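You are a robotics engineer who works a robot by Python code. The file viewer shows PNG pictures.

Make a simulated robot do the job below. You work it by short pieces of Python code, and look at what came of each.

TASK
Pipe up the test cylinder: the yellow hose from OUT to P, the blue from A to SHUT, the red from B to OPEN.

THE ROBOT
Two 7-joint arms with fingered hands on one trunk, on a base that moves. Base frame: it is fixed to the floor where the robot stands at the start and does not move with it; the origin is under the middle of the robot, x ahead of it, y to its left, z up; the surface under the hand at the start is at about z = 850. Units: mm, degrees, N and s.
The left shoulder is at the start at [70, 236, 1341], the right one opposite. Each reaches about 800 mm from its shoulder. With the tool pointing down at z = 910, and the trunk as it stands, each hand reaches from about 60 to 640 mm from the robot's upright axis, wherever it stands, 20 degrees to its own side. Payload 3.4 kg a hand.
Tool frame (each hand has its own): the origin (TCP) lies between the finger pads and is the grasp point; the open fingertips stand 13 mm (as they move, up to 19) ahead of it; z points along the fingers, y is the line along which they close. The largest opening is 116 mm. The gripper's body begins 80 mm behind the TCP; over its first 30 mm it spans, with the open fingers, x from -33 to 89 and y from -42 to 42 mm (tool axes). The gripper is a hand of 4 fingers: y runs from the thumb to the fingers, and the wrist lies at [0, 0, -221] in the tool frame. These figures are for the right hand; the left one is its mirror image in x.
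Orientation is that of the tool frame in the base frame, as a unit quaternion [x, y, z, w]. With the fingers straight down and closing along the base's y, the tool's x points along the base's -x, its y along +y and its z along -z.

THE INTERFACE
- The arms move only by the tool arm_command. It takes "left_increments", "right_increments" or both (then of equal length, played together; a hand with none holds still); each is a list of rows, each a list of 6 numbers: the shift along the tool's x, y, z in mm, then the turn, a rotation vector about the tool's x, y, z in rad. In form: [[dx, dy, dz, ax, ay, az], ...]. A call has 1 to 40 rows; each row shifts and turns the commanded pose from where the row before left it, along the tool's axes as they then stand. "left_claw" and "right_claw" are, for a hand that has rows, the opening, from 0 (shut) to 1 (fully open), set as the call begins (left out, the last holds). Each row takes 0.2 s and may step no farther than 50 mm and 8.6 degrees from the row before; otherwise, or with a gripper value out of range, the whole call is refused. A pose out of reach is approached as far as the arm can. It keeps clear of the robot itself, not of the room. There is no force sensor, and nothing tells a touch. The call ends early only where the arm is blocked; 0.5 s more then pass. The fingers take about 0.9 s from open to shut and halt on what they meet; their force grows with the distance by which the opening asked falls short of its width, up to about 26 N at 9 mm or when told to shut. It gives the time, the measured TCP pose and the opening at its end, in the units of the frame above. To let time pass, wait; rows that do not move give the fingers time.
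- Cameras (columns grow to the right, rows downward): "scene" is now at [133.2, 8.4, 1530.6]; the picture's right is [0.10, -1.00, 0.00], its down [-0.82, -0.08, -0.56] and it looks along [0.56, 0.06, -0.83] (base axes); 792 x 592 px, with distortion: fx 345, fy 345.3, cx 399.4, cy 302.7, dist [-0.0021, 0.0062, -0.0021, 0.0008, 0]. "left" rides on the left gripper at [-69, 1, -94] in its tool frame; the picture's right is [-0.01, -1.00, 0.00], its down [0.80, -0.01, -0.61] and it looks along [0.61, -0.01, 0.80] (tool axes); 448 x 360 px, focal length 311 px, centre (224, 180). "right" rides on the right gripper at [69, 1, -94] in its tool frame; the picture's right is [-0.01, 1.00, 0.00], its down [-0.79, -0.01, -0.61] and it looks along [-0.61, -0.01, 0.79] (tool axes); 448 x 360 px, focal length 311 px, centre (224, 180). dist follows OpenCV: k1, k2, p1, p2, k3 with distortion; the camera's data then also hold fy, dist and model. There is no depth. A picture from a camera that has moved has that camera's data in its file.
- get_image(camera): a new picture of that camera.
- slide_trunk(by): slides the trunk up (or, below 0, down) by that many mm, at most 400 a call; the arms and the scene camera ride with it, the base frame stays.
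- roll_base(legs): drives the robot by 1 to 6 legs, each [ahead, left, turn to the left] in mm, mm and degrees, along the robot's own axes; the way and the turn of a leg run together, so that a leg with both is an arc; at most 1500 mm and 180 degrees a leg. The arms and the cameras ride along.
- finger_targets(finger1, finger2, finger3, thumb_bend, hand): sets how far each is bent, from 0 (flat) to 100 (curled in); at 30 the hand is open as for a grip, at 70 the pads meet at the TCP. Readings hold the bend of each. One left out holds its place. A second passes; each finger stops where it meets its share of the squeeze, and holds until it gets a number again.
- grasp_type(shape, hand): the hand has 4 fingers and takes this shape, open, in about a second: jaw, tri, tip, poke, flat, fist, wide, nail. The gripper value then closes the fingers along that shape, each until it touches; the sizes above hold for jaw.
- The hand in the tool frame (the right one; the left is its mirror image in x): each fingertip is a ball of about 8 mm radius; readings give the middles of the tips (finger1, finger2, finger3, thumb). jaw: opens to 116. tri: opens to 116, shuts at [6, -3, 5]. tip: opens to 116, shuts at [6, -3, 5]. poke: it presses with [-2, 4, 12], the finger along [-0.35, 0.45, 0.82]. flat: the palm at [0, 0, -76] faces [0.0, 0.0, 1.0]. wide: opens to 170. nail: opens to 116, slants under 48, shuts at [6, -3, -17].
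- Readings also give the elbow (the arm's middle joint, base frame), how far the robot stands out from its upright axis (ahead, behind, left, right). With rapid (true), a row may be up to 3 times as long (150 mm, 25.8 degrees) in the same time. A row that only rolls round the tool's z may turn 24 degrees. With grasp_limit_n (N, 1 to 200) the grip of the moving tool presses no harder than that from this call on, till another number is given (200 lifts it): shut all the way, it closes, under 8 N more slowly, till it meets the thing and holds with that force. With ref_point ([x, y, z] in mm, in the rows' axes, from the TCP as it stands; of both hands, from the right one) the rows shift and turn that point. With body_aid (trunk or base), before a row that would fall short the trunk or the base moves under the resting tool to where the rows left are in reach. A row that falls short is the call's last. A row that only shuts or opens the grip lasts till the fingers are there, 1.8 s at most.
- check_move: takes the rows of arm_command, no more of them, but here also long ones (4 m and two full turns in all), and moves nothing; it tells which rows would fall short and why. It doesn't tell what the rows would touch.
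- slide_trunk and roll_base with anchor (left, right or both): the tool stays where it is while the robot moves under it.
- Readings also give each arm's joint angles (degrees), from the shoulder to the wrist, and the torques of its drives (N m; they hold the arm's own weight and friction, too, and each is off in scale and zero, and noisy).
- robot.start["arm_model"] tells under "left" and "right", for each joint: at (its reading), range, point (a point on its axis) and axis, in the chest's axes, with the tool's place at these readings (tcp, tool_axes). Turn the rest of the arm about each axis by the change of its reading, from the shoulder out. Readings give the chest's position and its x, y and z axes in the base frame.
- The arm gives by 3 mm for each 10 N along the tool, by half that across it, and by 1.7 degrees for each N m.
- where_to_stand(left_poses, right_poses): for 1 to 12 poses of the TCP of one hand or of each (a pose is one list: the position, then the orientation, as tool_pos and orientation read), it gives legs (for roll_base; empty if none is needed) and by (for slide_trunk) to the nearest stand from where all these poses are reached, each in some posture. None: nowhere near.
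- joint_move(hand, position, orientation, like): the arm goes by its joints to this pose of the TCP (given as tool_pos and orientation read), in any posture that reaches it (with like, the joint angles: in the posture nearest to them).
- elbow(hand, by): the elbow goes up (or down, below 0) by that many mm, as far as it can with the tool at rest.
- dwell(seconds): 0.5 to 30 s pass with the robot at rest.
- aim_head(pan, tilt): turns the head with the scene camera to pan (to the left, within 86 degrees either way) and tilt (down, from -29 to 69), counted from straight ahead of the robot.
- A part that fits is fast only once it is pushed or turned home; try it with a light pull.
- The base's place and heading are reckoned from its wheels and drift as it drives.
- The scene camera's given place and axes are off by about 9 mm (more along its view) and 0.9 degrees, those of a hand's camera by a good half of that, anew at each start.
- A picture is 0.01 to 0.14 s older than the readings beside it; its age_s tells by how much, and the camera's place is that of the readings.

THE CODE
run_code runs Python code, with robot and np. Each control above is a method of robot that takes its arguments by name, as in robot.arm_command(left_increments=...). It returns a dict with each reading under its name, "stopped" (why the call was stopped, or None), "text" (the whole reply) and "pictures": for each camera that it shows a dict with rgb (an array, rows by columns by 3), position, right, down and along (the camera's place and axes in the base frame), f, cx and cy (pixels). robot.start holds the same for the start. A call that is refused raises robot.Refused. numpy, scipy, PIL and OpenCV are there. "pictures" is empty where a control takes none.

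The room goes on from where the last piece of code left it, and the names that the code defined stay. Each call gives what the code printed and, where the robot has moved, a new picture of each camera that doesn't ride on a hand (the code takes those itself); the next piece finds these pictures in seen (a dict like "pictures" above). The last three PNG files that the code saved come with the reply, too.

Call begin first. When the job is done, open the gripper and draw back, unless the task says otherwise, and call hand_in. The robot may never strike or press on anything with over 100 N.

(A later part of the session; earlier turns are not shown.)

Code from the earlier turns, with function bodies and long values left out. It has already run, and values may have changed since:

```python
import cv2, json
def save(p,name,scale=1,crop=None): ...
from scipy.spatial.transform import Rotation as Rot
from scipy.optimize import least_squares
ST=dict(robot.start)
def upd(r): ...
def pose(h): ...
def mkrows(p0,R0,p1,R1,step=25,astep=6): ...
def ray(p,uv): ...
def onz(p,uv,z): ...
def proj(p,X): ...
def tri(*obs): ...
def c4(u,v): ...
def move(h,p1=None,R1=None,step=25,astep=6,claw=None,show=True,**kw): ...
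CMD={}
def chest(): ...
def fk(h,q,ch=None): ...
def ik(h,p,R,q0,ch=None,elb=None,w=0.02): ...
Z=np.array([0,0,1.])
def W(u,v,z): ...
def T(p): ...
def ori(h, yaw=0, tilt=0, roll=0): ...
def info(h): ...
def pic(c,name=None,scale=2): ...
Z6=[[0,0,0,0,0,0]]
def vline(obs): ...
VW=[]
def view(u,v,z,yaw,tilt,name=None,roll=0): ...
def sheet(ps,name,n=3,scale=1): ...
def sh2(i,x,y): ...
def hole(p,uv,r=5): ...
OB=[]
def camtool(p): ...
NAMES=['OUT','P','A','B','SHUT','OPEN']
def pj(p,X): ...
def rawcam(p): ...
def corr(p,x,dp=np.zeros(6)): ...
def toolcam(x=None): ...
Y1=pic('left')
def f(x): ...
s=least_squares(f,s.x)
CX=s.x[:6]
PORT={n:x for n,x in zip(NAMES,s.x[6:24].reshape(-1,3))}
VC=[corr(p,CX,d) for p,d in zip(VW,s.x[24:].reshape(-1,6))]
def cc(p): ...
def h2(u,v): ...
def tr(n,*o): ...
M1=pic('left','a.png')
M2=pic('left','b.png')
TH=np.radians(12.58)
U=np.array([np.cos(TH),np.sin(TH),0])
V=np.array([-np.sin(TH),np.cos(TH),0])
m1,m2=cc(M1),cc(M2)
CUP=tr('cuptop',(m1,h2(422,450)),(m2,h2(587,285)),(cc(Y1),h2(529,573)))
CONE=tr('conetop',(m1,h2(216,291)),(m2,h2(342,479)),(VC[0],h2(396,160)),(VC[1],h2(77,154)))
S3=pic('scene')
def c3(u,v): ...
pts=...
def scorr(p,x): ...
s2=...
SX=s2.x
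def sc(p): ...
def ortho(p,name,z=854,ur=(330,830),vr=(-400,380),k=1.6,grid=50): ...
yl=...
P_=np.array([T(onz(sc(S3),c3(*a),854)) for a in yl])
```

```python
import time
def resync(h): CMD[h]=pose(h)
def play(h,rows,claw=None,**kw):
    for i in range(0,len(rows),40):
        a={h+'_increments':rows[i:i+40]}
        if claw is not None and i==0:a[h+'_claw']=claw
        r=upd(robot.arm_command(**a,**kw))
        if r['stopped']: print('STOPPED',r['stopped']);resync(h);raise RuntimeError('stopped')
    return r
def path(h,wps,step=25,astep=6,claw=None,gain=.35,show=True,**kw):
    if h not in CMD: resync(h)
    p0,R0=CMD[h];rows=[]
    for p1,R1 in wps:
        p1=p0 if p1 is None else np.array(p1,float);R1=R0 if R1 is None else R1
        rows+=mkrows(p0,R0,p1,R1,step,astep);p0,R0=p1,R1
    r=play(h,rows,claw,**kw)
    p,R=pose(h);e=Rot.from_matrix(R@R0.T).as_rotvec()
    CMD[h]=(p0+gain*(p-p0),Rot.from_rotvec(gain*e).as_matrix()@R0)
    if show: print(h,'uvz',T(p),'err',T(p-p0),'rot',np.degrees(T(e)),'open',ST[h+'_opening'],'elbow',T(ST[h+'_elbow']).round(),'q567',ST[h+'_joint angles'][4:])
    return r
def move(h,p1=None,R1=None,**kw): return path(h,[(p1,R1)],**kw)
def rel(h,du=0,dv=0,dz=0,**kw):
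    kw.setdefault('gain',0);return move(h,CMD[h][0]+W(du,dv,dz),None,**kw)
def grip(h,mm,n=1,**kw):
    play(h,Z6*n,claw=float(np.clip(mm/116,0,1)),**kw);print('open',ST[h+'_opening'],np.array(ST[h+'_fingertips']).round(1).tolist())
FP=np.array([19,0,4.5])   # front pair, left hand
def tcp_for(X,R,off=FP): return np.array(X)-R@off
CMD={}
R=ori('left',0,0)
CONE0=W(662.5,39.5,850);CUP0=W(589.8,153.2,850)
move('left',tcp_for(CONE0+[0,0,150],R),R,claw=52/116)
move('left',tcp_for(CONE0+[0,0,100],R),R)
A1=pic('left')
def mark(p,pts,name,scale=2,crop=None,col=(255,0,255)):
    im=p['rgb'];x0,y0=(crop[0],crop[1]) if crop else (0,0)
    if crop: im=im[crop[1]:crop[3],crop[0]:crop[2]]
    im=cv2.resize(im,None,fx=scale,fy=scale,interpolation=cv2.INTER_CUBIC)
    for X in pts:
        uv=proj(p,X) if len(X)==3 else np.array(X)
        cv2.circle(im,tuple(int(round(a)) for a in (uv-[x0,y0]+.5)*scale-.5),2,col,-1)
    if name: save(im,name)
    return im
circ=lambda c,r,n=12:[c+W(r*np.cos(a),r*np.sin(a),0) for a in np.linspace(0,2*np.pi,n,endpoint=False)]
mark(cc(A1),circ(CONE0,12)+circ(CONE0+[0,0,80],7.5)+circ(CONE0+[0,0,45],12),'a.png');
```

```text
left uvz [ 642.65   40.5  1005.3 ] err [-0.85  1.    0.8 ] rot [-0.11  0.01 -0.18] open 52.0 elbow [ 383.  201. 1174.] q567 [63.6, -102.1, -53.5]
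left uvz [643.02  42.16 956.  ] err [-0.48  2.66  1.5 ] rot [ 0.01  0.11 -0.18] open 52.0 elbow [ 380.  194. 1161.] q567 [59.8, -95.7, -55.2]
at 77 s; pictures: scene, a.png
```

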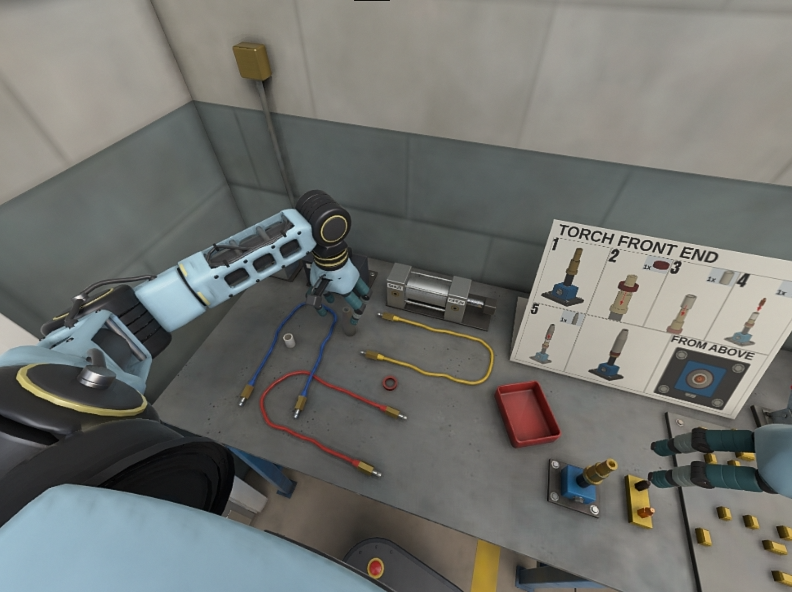

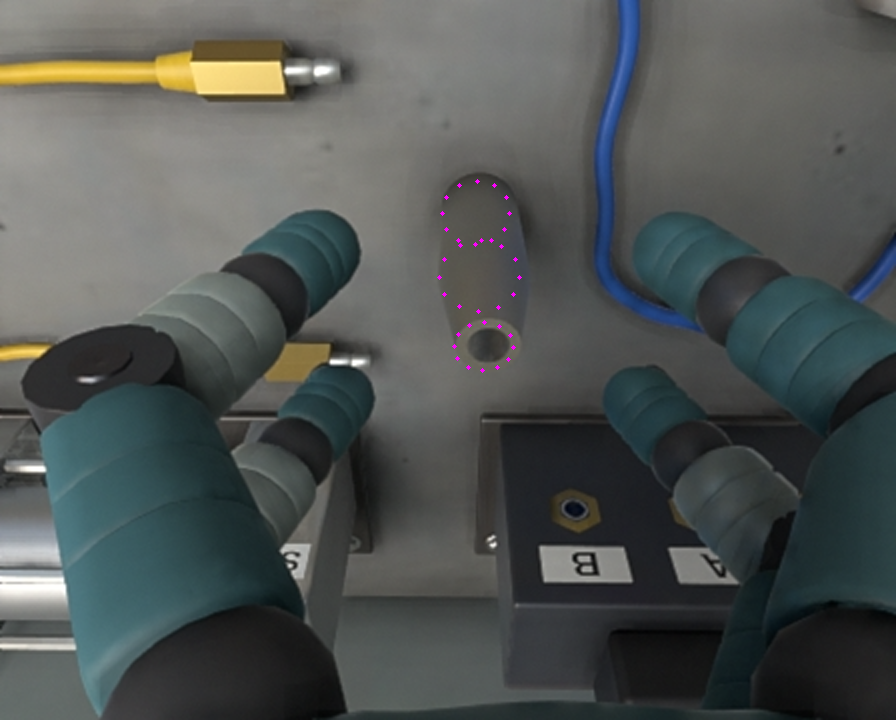

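```python
CONE0=W(662,40.5,850)
move('left',tcp_for(CONE0+[0,0,46],R),R,step=12)
A2=pic('left')
grip('left',0,n=1,grasp_limit_n=6)
upd(robot.dwell(seconds=1));print(ST['left_opening'],ST['left_fingertips'])
A3=pic('left');sheet([A2,A3],'a.png',2,1.5)
```

```text
left uvz [644.09  40.08 901.9 ] err [ 1.09 -0.42  1.4 ] rot [-0.11  0.01 -0.18] open 52.0 elbow [ 373.  183. 1146.] q567 [55.7, -88.6, -57.3]
open 8.2 [[-19.1, 6.8, 2.2], [18.8, 18.5, 4.2], [19.5, -19.8, 3.9], [-19.2, -5.2, 4.5]]
8.2 [[-19.1, 6.8, 2.2], [18.8, 18.5, 4.2], [19.5, -19.8, 3.9], [-19.2, -5.2, 4.5]]
at 85 s; pictures: scene, a.png
```

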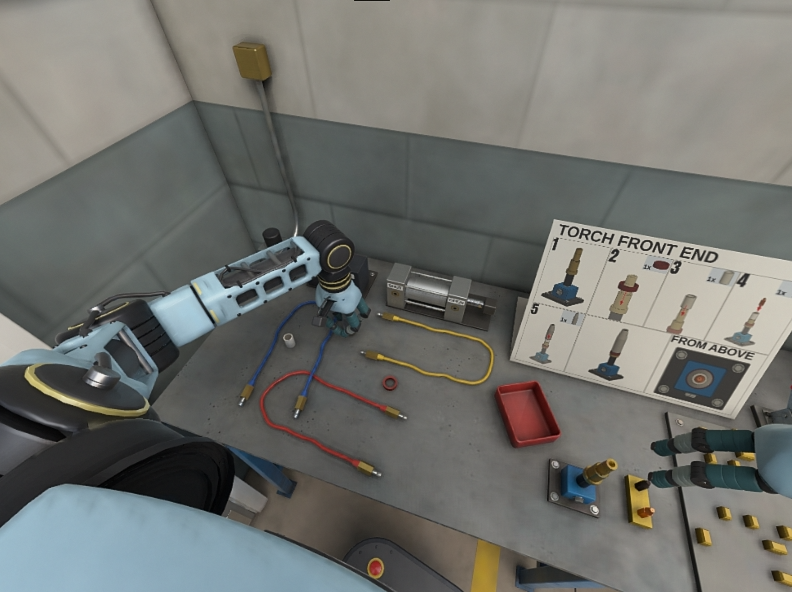

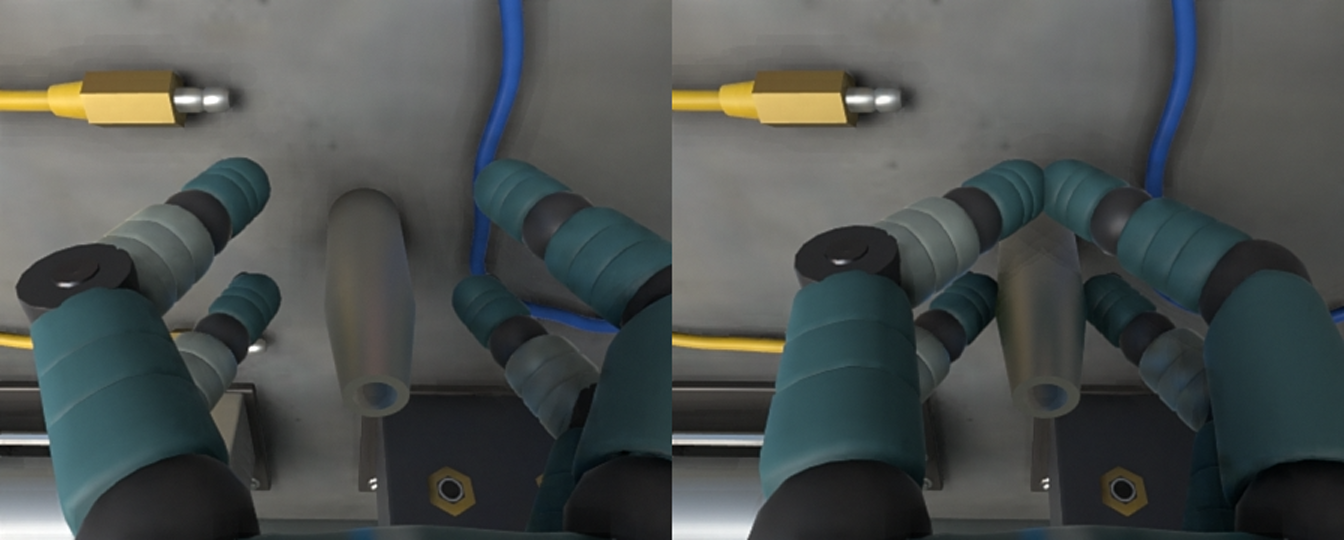

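```python
grip('left',0,n=2,grasp_limit_n=12)
PICK_CONE=CMD['left']
rel('left',dz=10,step=4);rel('left',dz=60,step=10)
A4=pic('left');sheet([A3,A4],'a.png',2,1.5);print(ST['left_fingertips'])
p,R=CMD['left']
print(robot.check_move(left_increments=mkrows(p,R,W(500,-150,970),R,200)+mkrows(W(500,-150,970),R,W(410,-330,970),R,200)+mkrows(W(410,-330,970),R,W(410,-330,900),R,200))['text'])
print(T(ST['right_tool_pos']),T(ST['chest position']))
```

```text
open 8.2 [[-19.2, 6.8, 3.3], [19.1, 18.7, 5.0], [19.1, -19.3, 4.5], [-18.9, -5.0, 2.9]]
left uvz [644.69  40.46 909.6 ] err [ 1.31  0.1  -1.39] rot [-0.07  0.01 -0.12] open 8.2 elbow [ 374.  187. 1148.] q567 [56.5, -89.7, -57.1]
left uvz [643.78  39.12 970.8 ] err [ 0.39 -1.23 -0.19] rot [-0.07  0.01 -0.12] open 8.2 elbow [ 379.  199. 1164.] q567 [61.0, -97.5, -54.5]
[[-19.2, 6.8, 3.3], [19.1, 18.7, 5.0], [19.1, -19.3, 4.5], [-18.9, -5.0, 2.9]]
every row is in reach
left fingertips at the last pose, as now bent (base frame): [[456.0, -244.0, 896.0], [496.0, -247.0, 895.0], [488.0, -211.0, 895.0], [454.0, -233.0, 896.0]]
[ 438.17 -511.72 1098.8 ] [ 129.03 -216.09 1301.1 ]
at 91 s; pictures: scene, a.png
```

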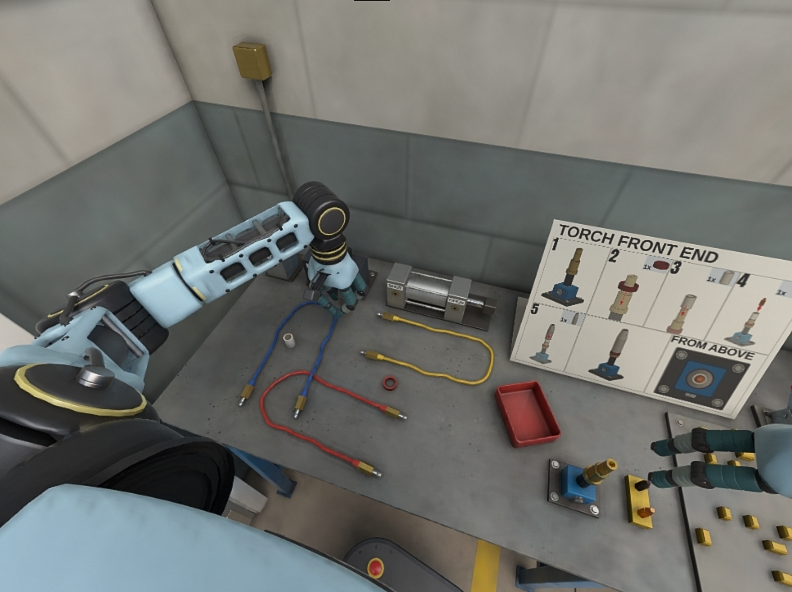

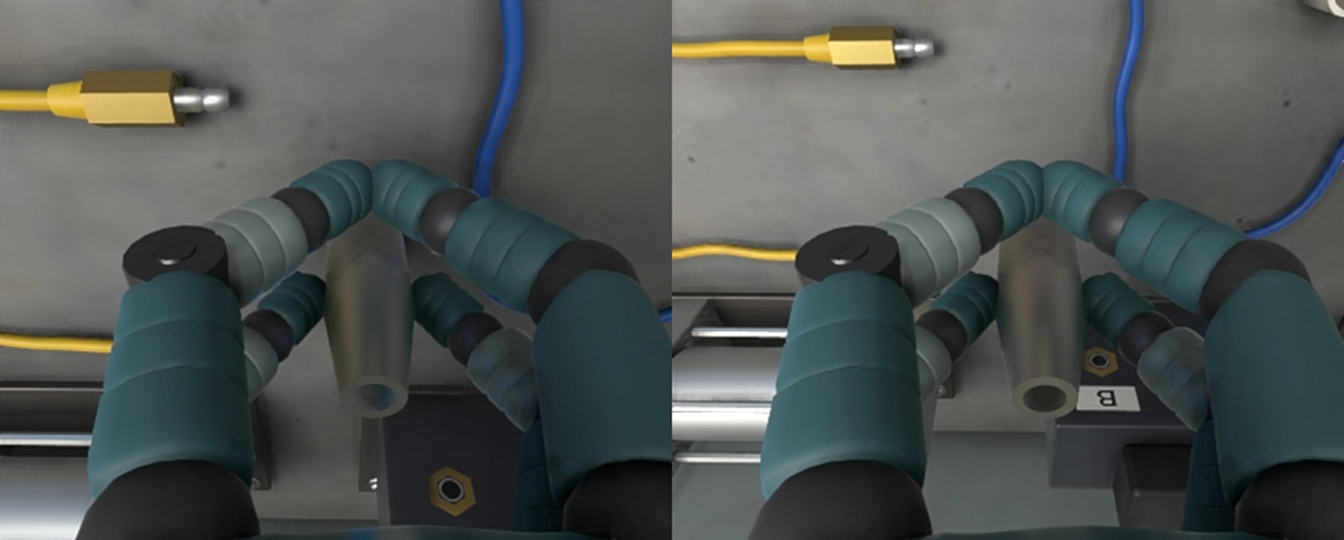

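```python
print([T(onz(sc(S3),uv,850)).round() for uv in[(549,460),(548,501),(600,518)]])
resync('right');rel('right',dv=-70,dz=30,du=-20)
PARK_CONE=W(415,-350,850)
dP=PARK_CONE-CONE0
path('left',[(W(520,-150,970),None),(PICK_CONE[0]+dP+[0,0,50],None)],step=15)
A5=pic('left','a.png')
```

```text
[array([ 510., -409.,  850.]), array([ 443., -410.,  850.]), array([ 443., -492.,  850.])]
right uvz [ 416.99 -583.63 1127.9 ] err [-1.17 -1.92 -0.9 ] rot [0. 0. 0.] open 115.9 elbow [ 152. -736. 1323.] q567 [-81.7, 94.6, 138.0]
left uvz [ 397.36 -352.51  949.  ] err [ 0.98 -2.36 -1.99] rot [ 0.04 -0.   -0.12] open 8.1 elbow [ 439.  -52. 1115.] q567 [48.1, -103.7, 12.5]
at 102 s; pictures: scene, a.png
```

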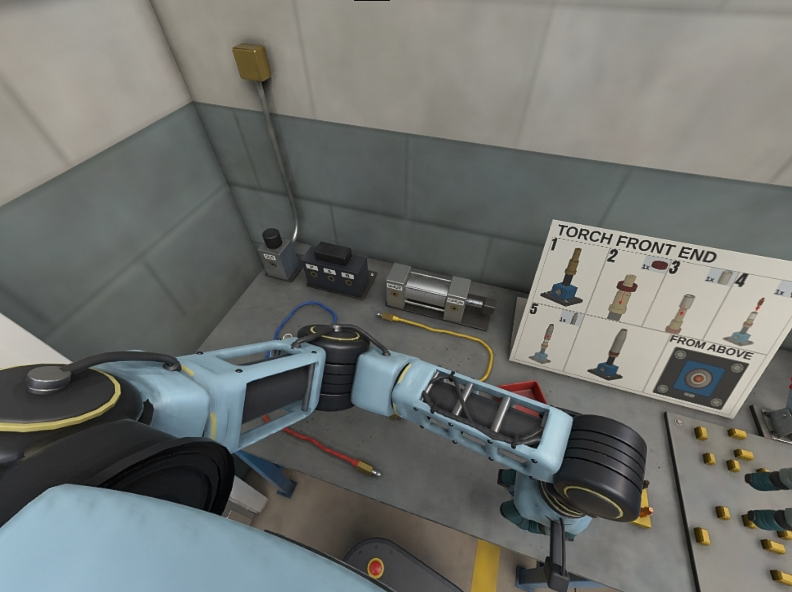

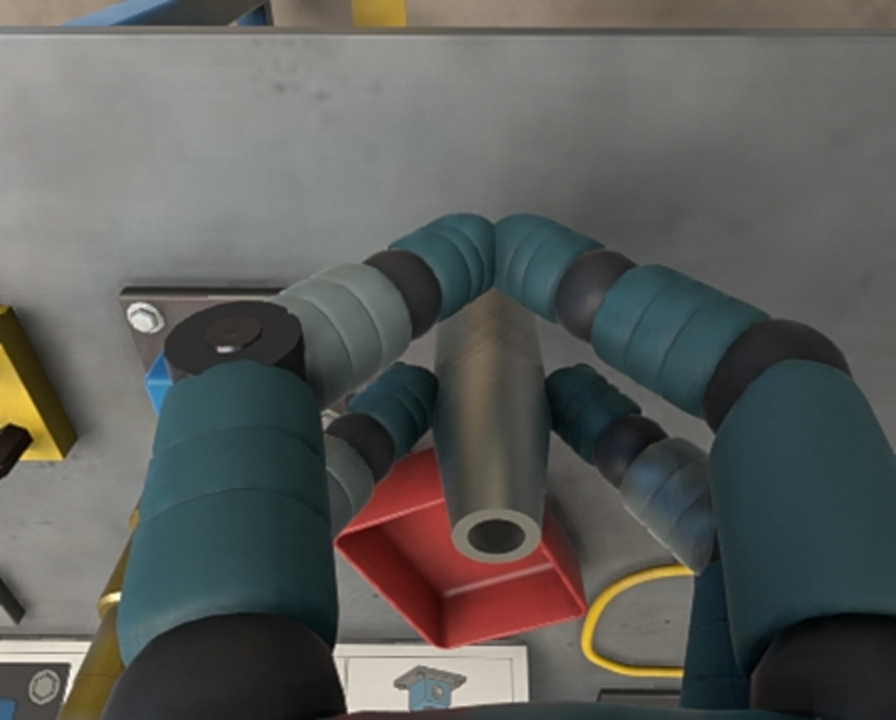

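```python
move('left',PICK_CONE[0]+dP+[0,0,8],PICK_CONE[1],step=10)
move('left',PICK_CONE[0]+dP+[0,0,-0.3],PICK_CONE[1],step=3,gain=0)
A6=pic('left')
grip('left',0,n=2,grasp_limit_n=3)
grip('left',30,n=2);grip('left',52,n=1)
A7=pic('left')
PLACE_CONE=CMD['left']
rel('left',dz=90,step=12)
A8=pic('left');sheet([A6,A7,A8],'a.png',3,1)
```

```text
left uvz [ 398.25 -351.27  908.5 ] err [ 1.87 -1.13 -0.49] rot [ 0.04 -0.   -0.12] open 8.1 elbow [ 434.  -46. 1108.] q567 [44.8, -98.0, 10.5]
left uvz [ 397.27 -349.72  900.6 ] err [ 0.88  0.43 -0.09] rot [-0.07  0.01  0.34] open 8.2 elbow [ 429.  -46. 1103.] q567 [44.2, -97.2, 10.7]
open 8.8 [[-18.8, 6.6, 3.3], [18.9, 18.9, 3.1], [18.8, -19.9, 3.9], [-19.0, -5.9, 2.8]]
open 30.1 [[-19.4, 22.8, 5.1], [19.4, 23.0, 3.6], [19.2, -22.9, 4.4], [-19.0, -23.5, 4.8]]
open 51.4 [[-19.8, 34.4, 6.4], [19.0, 34.3, 4.5], [18.7, -34.1, 3.6], [-18.7, -33.1, 4.8]]
left uvz [ 397.01 -349.97  989.8 ] err [ 0.62  0.18 -0.89] rot [-0.09 -0.11  0.34] open 51.5 elbow [ 467.  -56. 1150.] q567 [58.1, -104.4, 18.8]
at 111 s; pictures: scene, a.png
```

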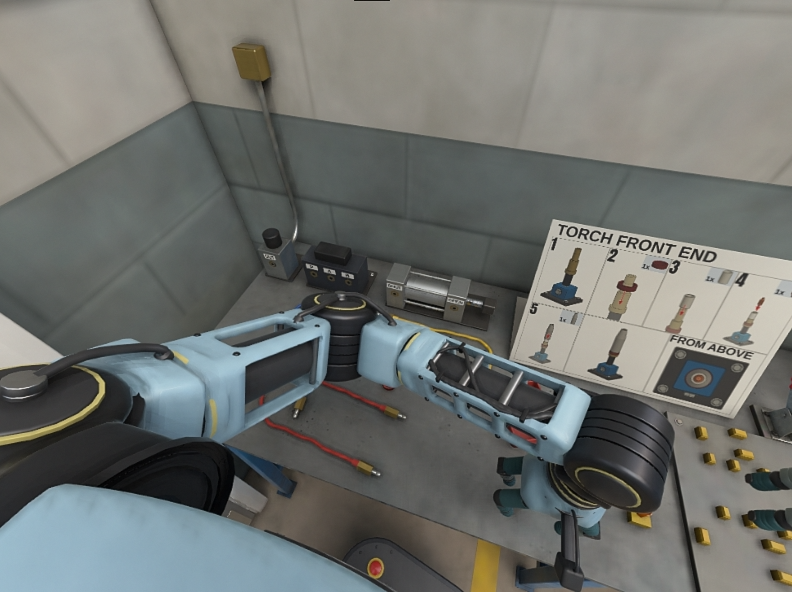

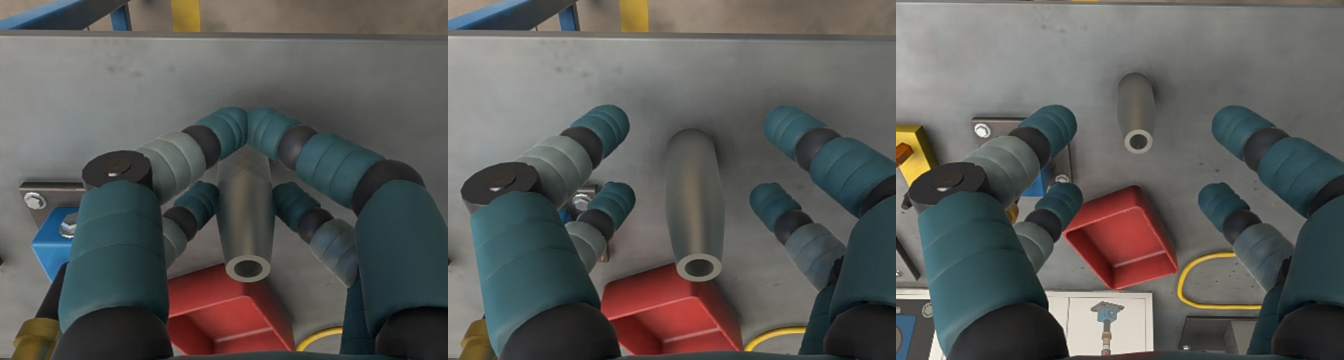

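```python
R=ori('left',0,0)
path('left',[(W(500,-120,990),R),(tcp_for(CUP0+[0,0,100],R),R)],claw=40/116)
move('left',tcp_for(CUP0+[0,0,45],R),R,step=15)
B1=pic('left');mark(cc(B1),circ(CUP0,9)+circ(CUP0+[0,0,27],9),'a.png');
```

```text
left uvz [571.19 154.61 952.7 ] err [ 0.39  1.41 -1.8 ] rot [-0.11  0.01  0.28] open 40.0 elbow [ 312.  267. 1304.] q567 [84.0, -65.7, -60.3]
left uvz [570.22 153.49 898.4 ] err [-0.58  0.29 -1.1 ] rot [-0.11  0.01  0.28] open 40.0 elbow [ 331.  262. 1280.] q567 [80.0, -59.1, -59.5]
at 119 s; pictures: scene, a.png
```

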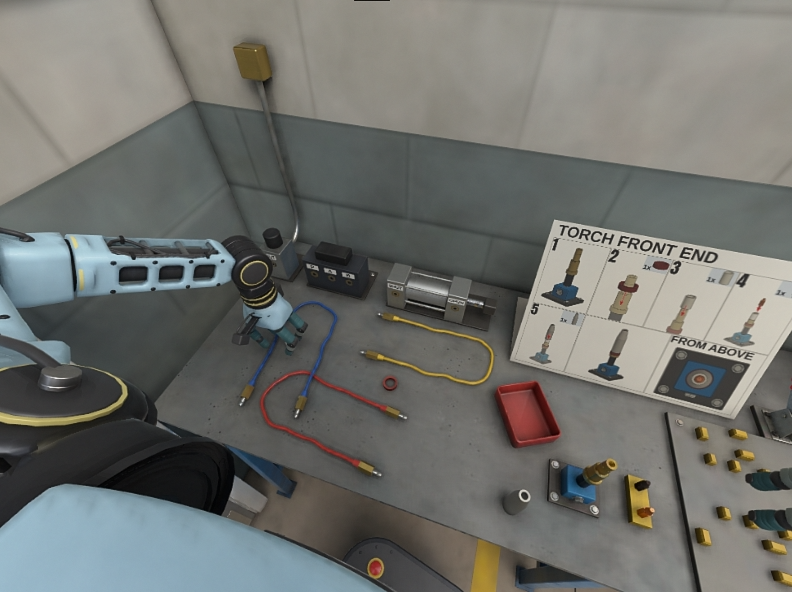

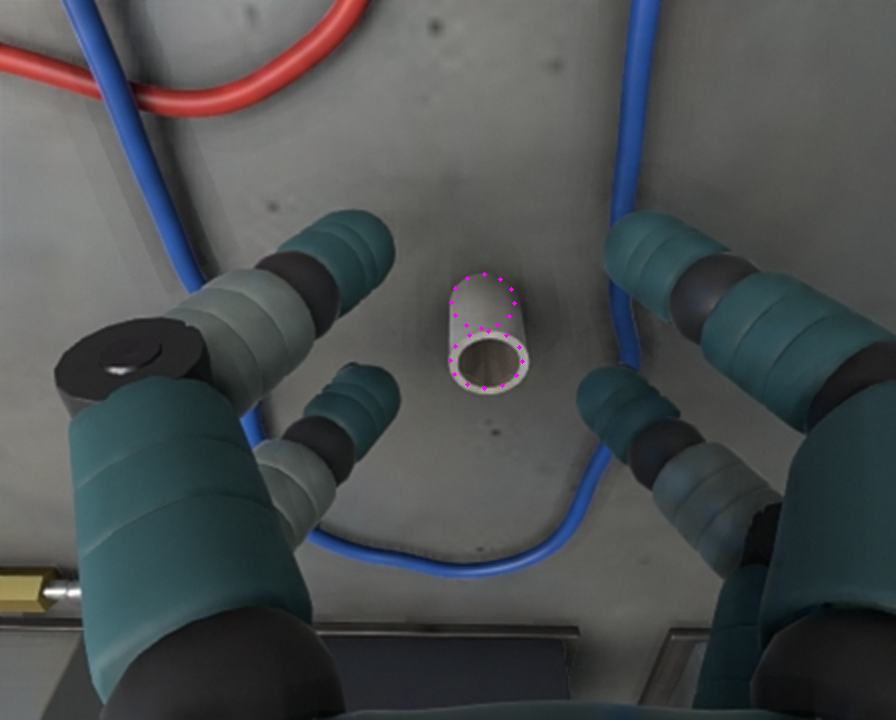

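```python
CUP0=W(590.3,153.9,850)
move('left',tcp_for(CUP0+[0,0,17],R),R,step=8)
B2=pic('left')
grip('left',0,n=1,grasp_limit_n=5);grip('left',0,n=2,grasp_limit_n=9)
B3=pic('left');PICK_CUP=CMD['left']
rel('left',dz=10,step=4);rel('left',dz=50,step=12)
B4=pic('left');sheet([B2,B3,B4],'a.png',3,1)
```

```text
left uvz [570.24 155.43 870.9 ] err [-1.06  1.53 -0.6 ] rot [-0.11  0.01  0.28] open 40.0 elbow [ 337.  257. 1267.] q567 [78.6, -56.1, -59.8]
open 1.5 [[-18.6, 6.5, 5.1], [18.7, 16.7, 3.9], [18.7, -13.8, 4.8], [-18.7, -5.4, 4.9]]
open 2.0 [[-18.7, 5.9, 4.5], [18.8, 15.8, 3.8], [18.3, -13.7, 4.3], [-19.3, -5.8, 4.3]]
left uvz [570.07 155.57 880.6 ] err [-0.86  1.14 -0.69] rot [-0.07  0.01  0.18] open 2.0 elbow [ 333.  255. 1273.] q567 [79.2, -57.1, -60.0]
left uvz [570.01 154.87 930.1 ] err [-0.92  0.43 -1.19] rot [-0.07  0.01  0.18] open 2.0 elbow [ 321.  264. 1295.] q567 [82.3, -62.8, -60.0]
at 125 s; pictures: scene, a.png
```

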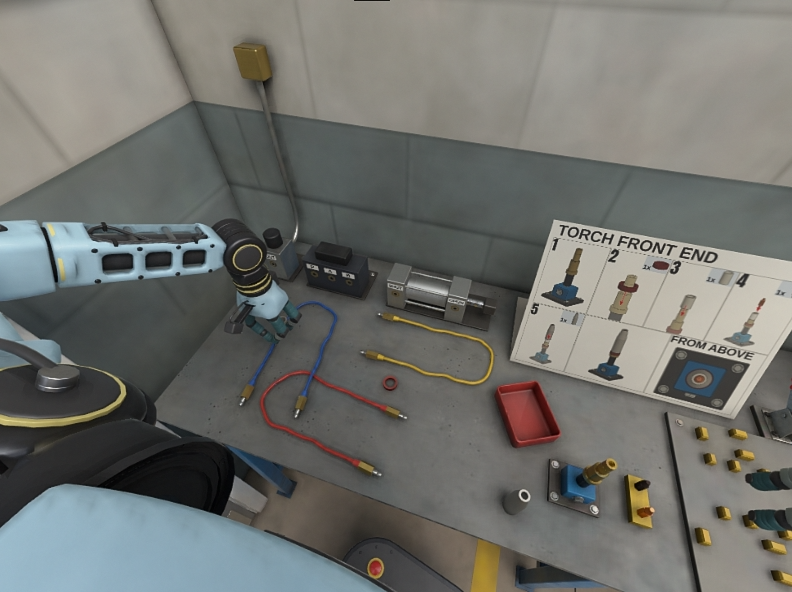

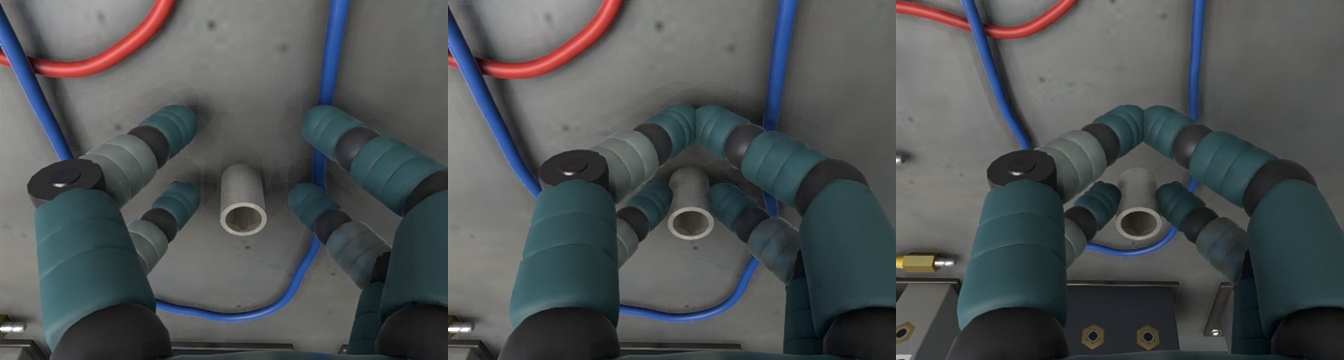

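```python
PARK_CUP=W(420,-250,850);dQ=PARK_CUP-CUP0
path('left',[(W(500,-80,950),None),(PICK_CUP[0]+dQ+[0,0,70],PICK_CUP[1])],step=20)
move('left',PICK_CUP[0]+dQ+[0,0,8],PICK_CUP[1],step=10)
move('left',PICK_CUP[0]+dQ+[0,0,-0.3],PICK_CUP[1],step=3,gain=0)
B5=pic('left')
grip('left',0,n=2,grasp_limit_n=3)
grip('left',24,n=2);grip('left',40,n=1)
B6=pic('left');PLACE_CUP=CMD['left']
rel('left',dz=100,step=12)
B7=pic('left');sheet([B5,B6,B7],'a.png',3,1)
```

```text
left uvz [ 397.51 -249.47  940.  ] err [-3.12 -0.   -1.29] rot [ 0.03 -0.12  0.18] open 1.9 elbow [ 453.   50. 1130.] q567 [51.3, -99.4, 15.4]
left uvz [ 400.66 -247.3   877.9 ] err [ 0.03  2.16 -1.39] rot [-0.07  0.01  0.18] open 1.9 elbow [ 439.   54. 1117.] q567 [44.4, -90.7, 11.7]
left uvz [ 401.84 -247.97  870.  ] err [ 1.21  1.49 -0.99] rot [ 0.15 -0.02 -0.28] open 1.9 elbow [ 438.   54. 1116.] q567 [43.9, -89.7, 10.8]
open 2.2 [[-19.0, 7.3, 5.1], [18.8, 15.4, 3.3], [19.1, -14.0, 4.8], [-19.2, -5.2, 5.3]]
open 23.7 [[-19.1, 20.1, 5.2], [18.6, 20.4, 4.1], [18.7, -20.7, 4.5], [-19.4, -19.6, 5.1]]
open 39.4 [[-18.3, 27.6, 5.5], [18.8, 28.2, 3.5], [19.0, -28.5, 4.4], [-19.1, -27.9, 5.0]]
left uvz [ 399.73 -250.99  969.9 ] err [-0.9  -1.52 -1.09] rot [ 0.15 -0.02 -0.28] open 39.9 elbow [ 461.   46. 1138.] q567 [55.5, -103.0, 16.5]
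at 139 s; pictures: scene, a.png
```

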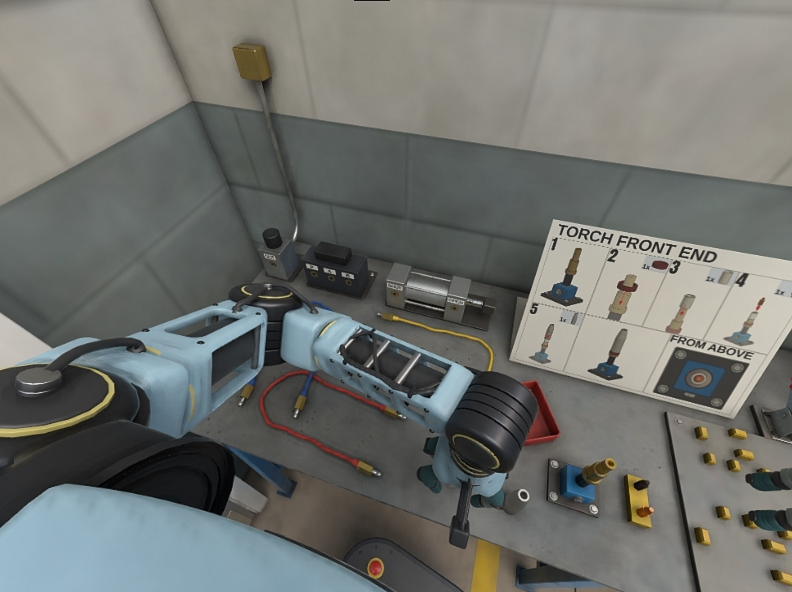

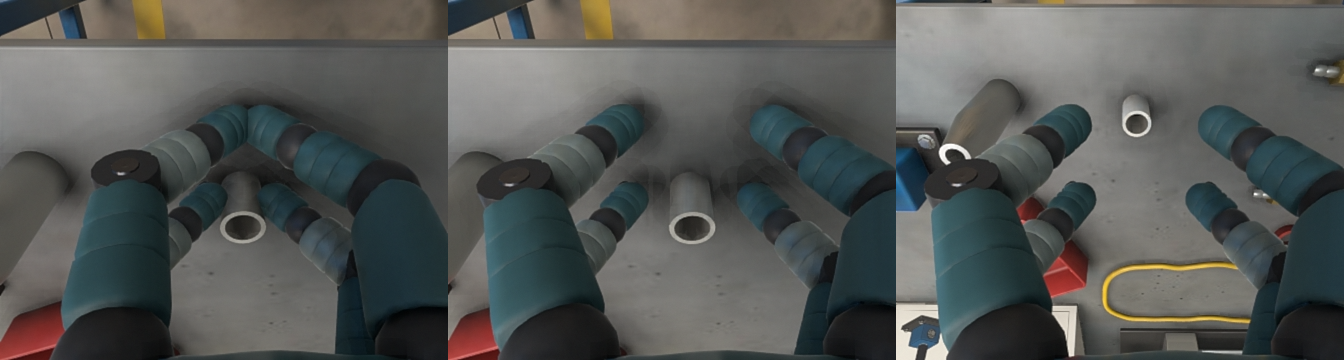

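```python
R=ori('left',90,0)
path('left',[(W(520,-150,970),ori('left',45,0)),(tcp_for(W(616,-36,930),R),R)],claw=36/116)
Y2=pic('left')
move('left',tcp_for(W(616,-36,890),R),R,step=12)
Y3=pic('left')
a=ortho(cc(A2),None,z=857.5,ur=(595,635),vr=(-75,5),k=14,grid=5)
b=ortho(cc(Y3),None,z=857.5,ur=(595,635),vr=(-75,5),k=14,grid=5)
save(np.vstack([a,b]),'a.png');save(Y3,'b.png',2)
```

```text
left uvz [614.64 -54.27 935.3 ] err [-1.36  0.73  0.8 ] rot [ 0.16 -0.02 -0.4 ] open 36.4 elbow [ 413.  177. 1178.] q567 [63.0, -88.5, 53.5]
left uvz [616.57 -54.81 894.3 ] err [ 0.57  0.19 -0.2 ] rot [ 0.16 -0.02  0.01] open 36.4 elbow [ 411.  168. 1165.] q567 [59.1, -83.7, 52.9]
at 145 s; pictures: scene, a.png, b.png
```

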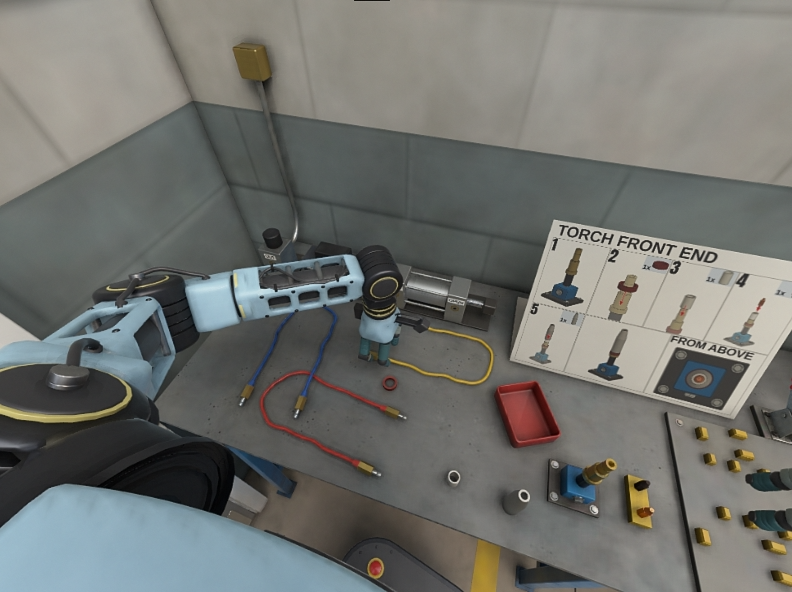

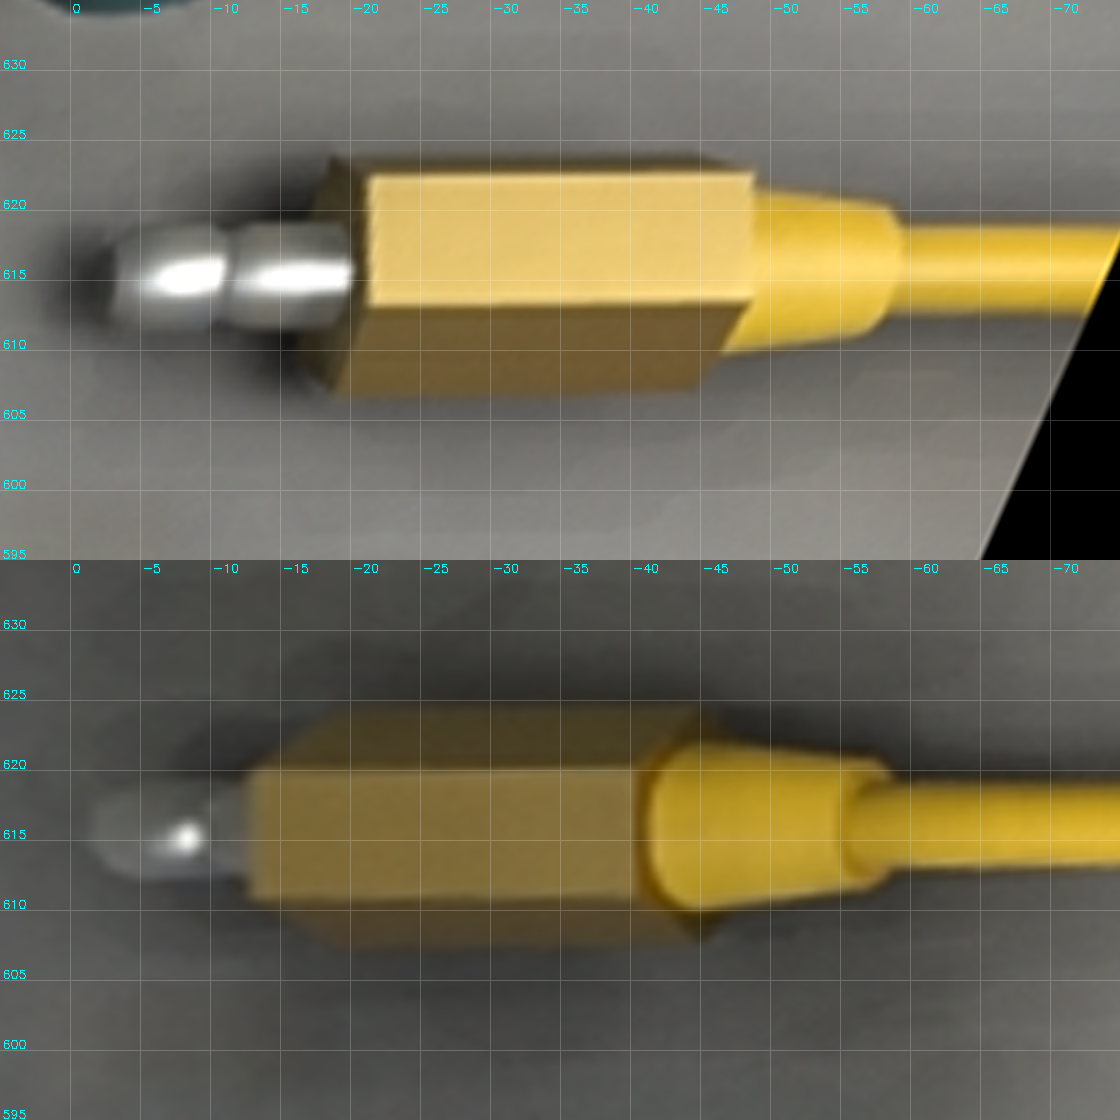

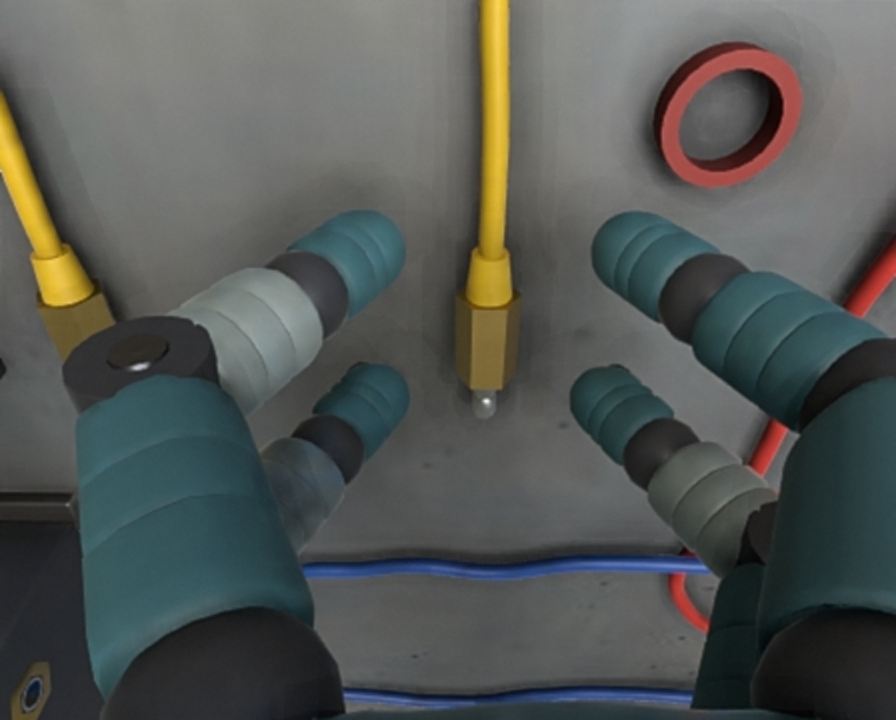

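```python
def plug_pts(F,ax,up=Z):
    # F: centre of brass front face, ax: unit nose direction
    ax=ax/np.linalg.norm(ax);s=np.cross(up,ax);s/=np.linalg.norm(s);t=np.cross(ax,s)
    hx=[8.66*(np.cos(a)*s+np.sin(a)*t) for a in np.radians([0,60,120,180])]
    return [F+h for h in hx]+[F-26*ax+h for h in hx]+[F+16*ax,F+12.5*ax+3.5*s,F+12.5*ax-3.5*s,F-38*ax+4.5*s,F-38*ax-4.5*s]
def dirv(yaw): return W(np.cos(np.radians(yaw)),np.sin(np.radians(yaw)),0)
F=W(615.3,-18.8,857.5);yaw=91
R=ori('left',yaw,0)
G=F-18*dirv(yaw)
move('left',tcp_for(G+[0,0,10],R),R,step=8,claw=32/116)
move('left',tcp_for(G+[0,0,1.2],R),R,step=3,gain=0)
Y4=pic('left')
grip('left',0,n=1,grasp_limit_n=7);grip('left',0,n=3,grasp_limit_n=200)
Y5=pic('left')
save(np.hstack([mark(cc(Y4),plug_pts(F,dirv(yaw)),None,4,(170,80,320,280)),mark(cc(Y5),plug_pts(F,dirv(yaw)),None,4,(170,80,320,280))]),'a.png')
```

```text
left uvz [616.16 -57.07 870.6 ] err [ 0.22 -1.28 -1.4 ] rot [-0.02 -0.16 -0.02] open 31.9 elbow [ 411.  160. 1156.] q567 [57.4, -80.8, 52.8]
left uvz [616.32 -56.8  864.4 ] err [ 0.38 -1.01  1.2 ] rot [-0.02 -0.16 -0.02] open 32.5 elbow [ 409.  160. 1154.] q567 [56.9, -80.0, 52.5]
open 4.4 [[-18.5, 7.5, 6.0], [18.2, 14.7, 3.5], [19.4, -14.1, 4.9], [-18.5, -11.2, 6.5]]
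open 4.1 [[-18.5, 7.5, 6.0], [18.2, 14.7, 3.5], [19.4, -14.1, 4.9], [-18.5, -11.2, 6.5]]
at 149 s; pictures: scene, a.png
```

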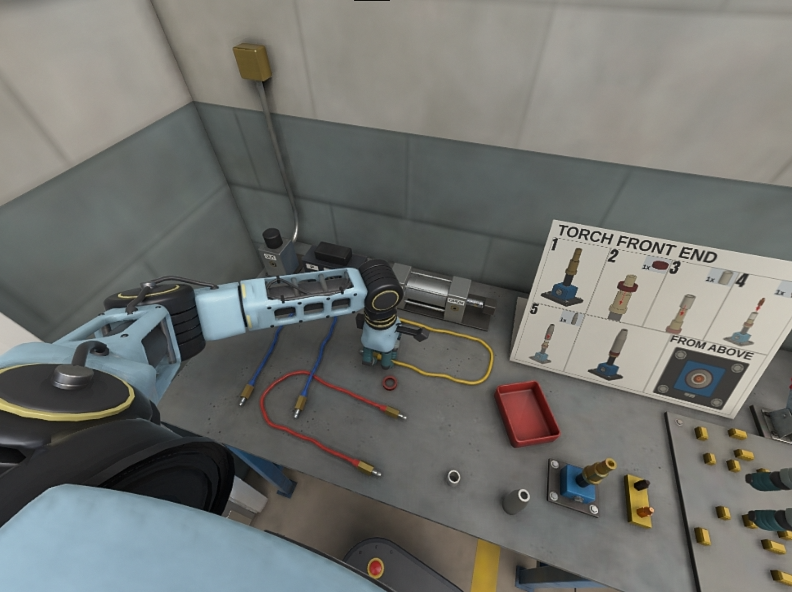

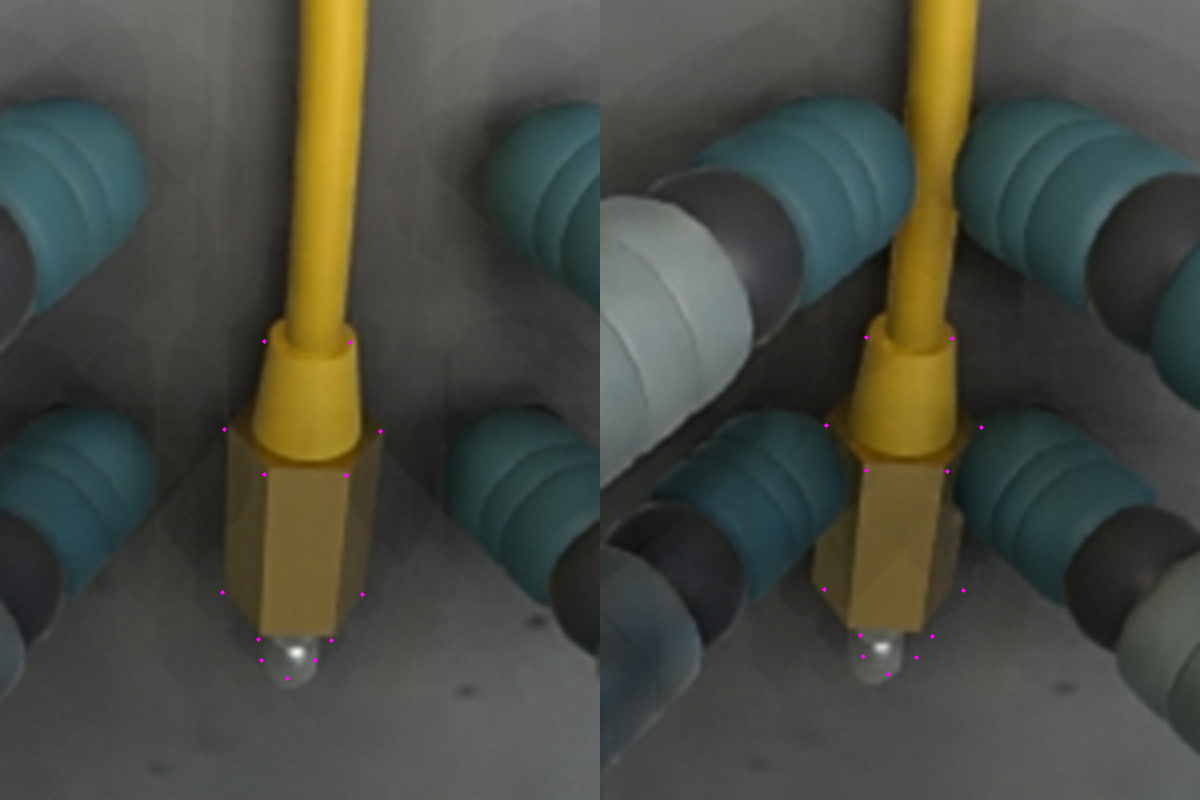

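```python
GRASP_POSE=CMD['left']
rel('left',dz=12,step=4);rel('left',dz=50,step=10)
Y6=pic('left');print(ST['left_fingertips'])
rel('left',dz=110,dv=10,du=10,step=10)
Y7=pic('left');print(ST['left_fingertips'])
crop=(170,80,320,280)
save(np.hstack([mark(p,[],None,3,crop) for p in(Y5,Y6,Y7)]),'a.png')
S=pic('scene');save(S,'b.png',3,(220,215,560,495))
```

```text
left uvz [616.62 -55.94 875.6 ] err [ 0.67 -0.15  0.4 ] rot [ 0.22 -0.27 -0.02] open 3.0 elbow [ 410.  164. 1158.] q567 [57.6, -81.4, 52.9]
left uvz [617.05 -55.84 926.2 ] err [ 1.11 -0.04  1.  ] rot [-0.02 -0.16  0.23] open 2.0 elbow [ 415.  173. 1172.] q567 [61.3, -87.8, 54.5]
[[-18.7, 6.7, 6.9], [18.4, 6.1, 1.4], [19.2, -5.6, 2.5], [-18.5, -11.2, 6.5]]
left uvz [ 626.37  -47.16 1037.6 ] err [ 0.42 -1.36  2.4 ] rot [-0.11 -0.23  0.07] open 1.9 elbow [ 427.  183. 1208.] q567 [71.9, -101.2, 55.7]
[[-18.7, 6.7, 6.9], [19.6, 5.0, 1.5], [18.9, -3.7, 2.3], [-18.5, -11.2, 6.5]]
at 155 s; pictures: scene, a.png, b.png
```

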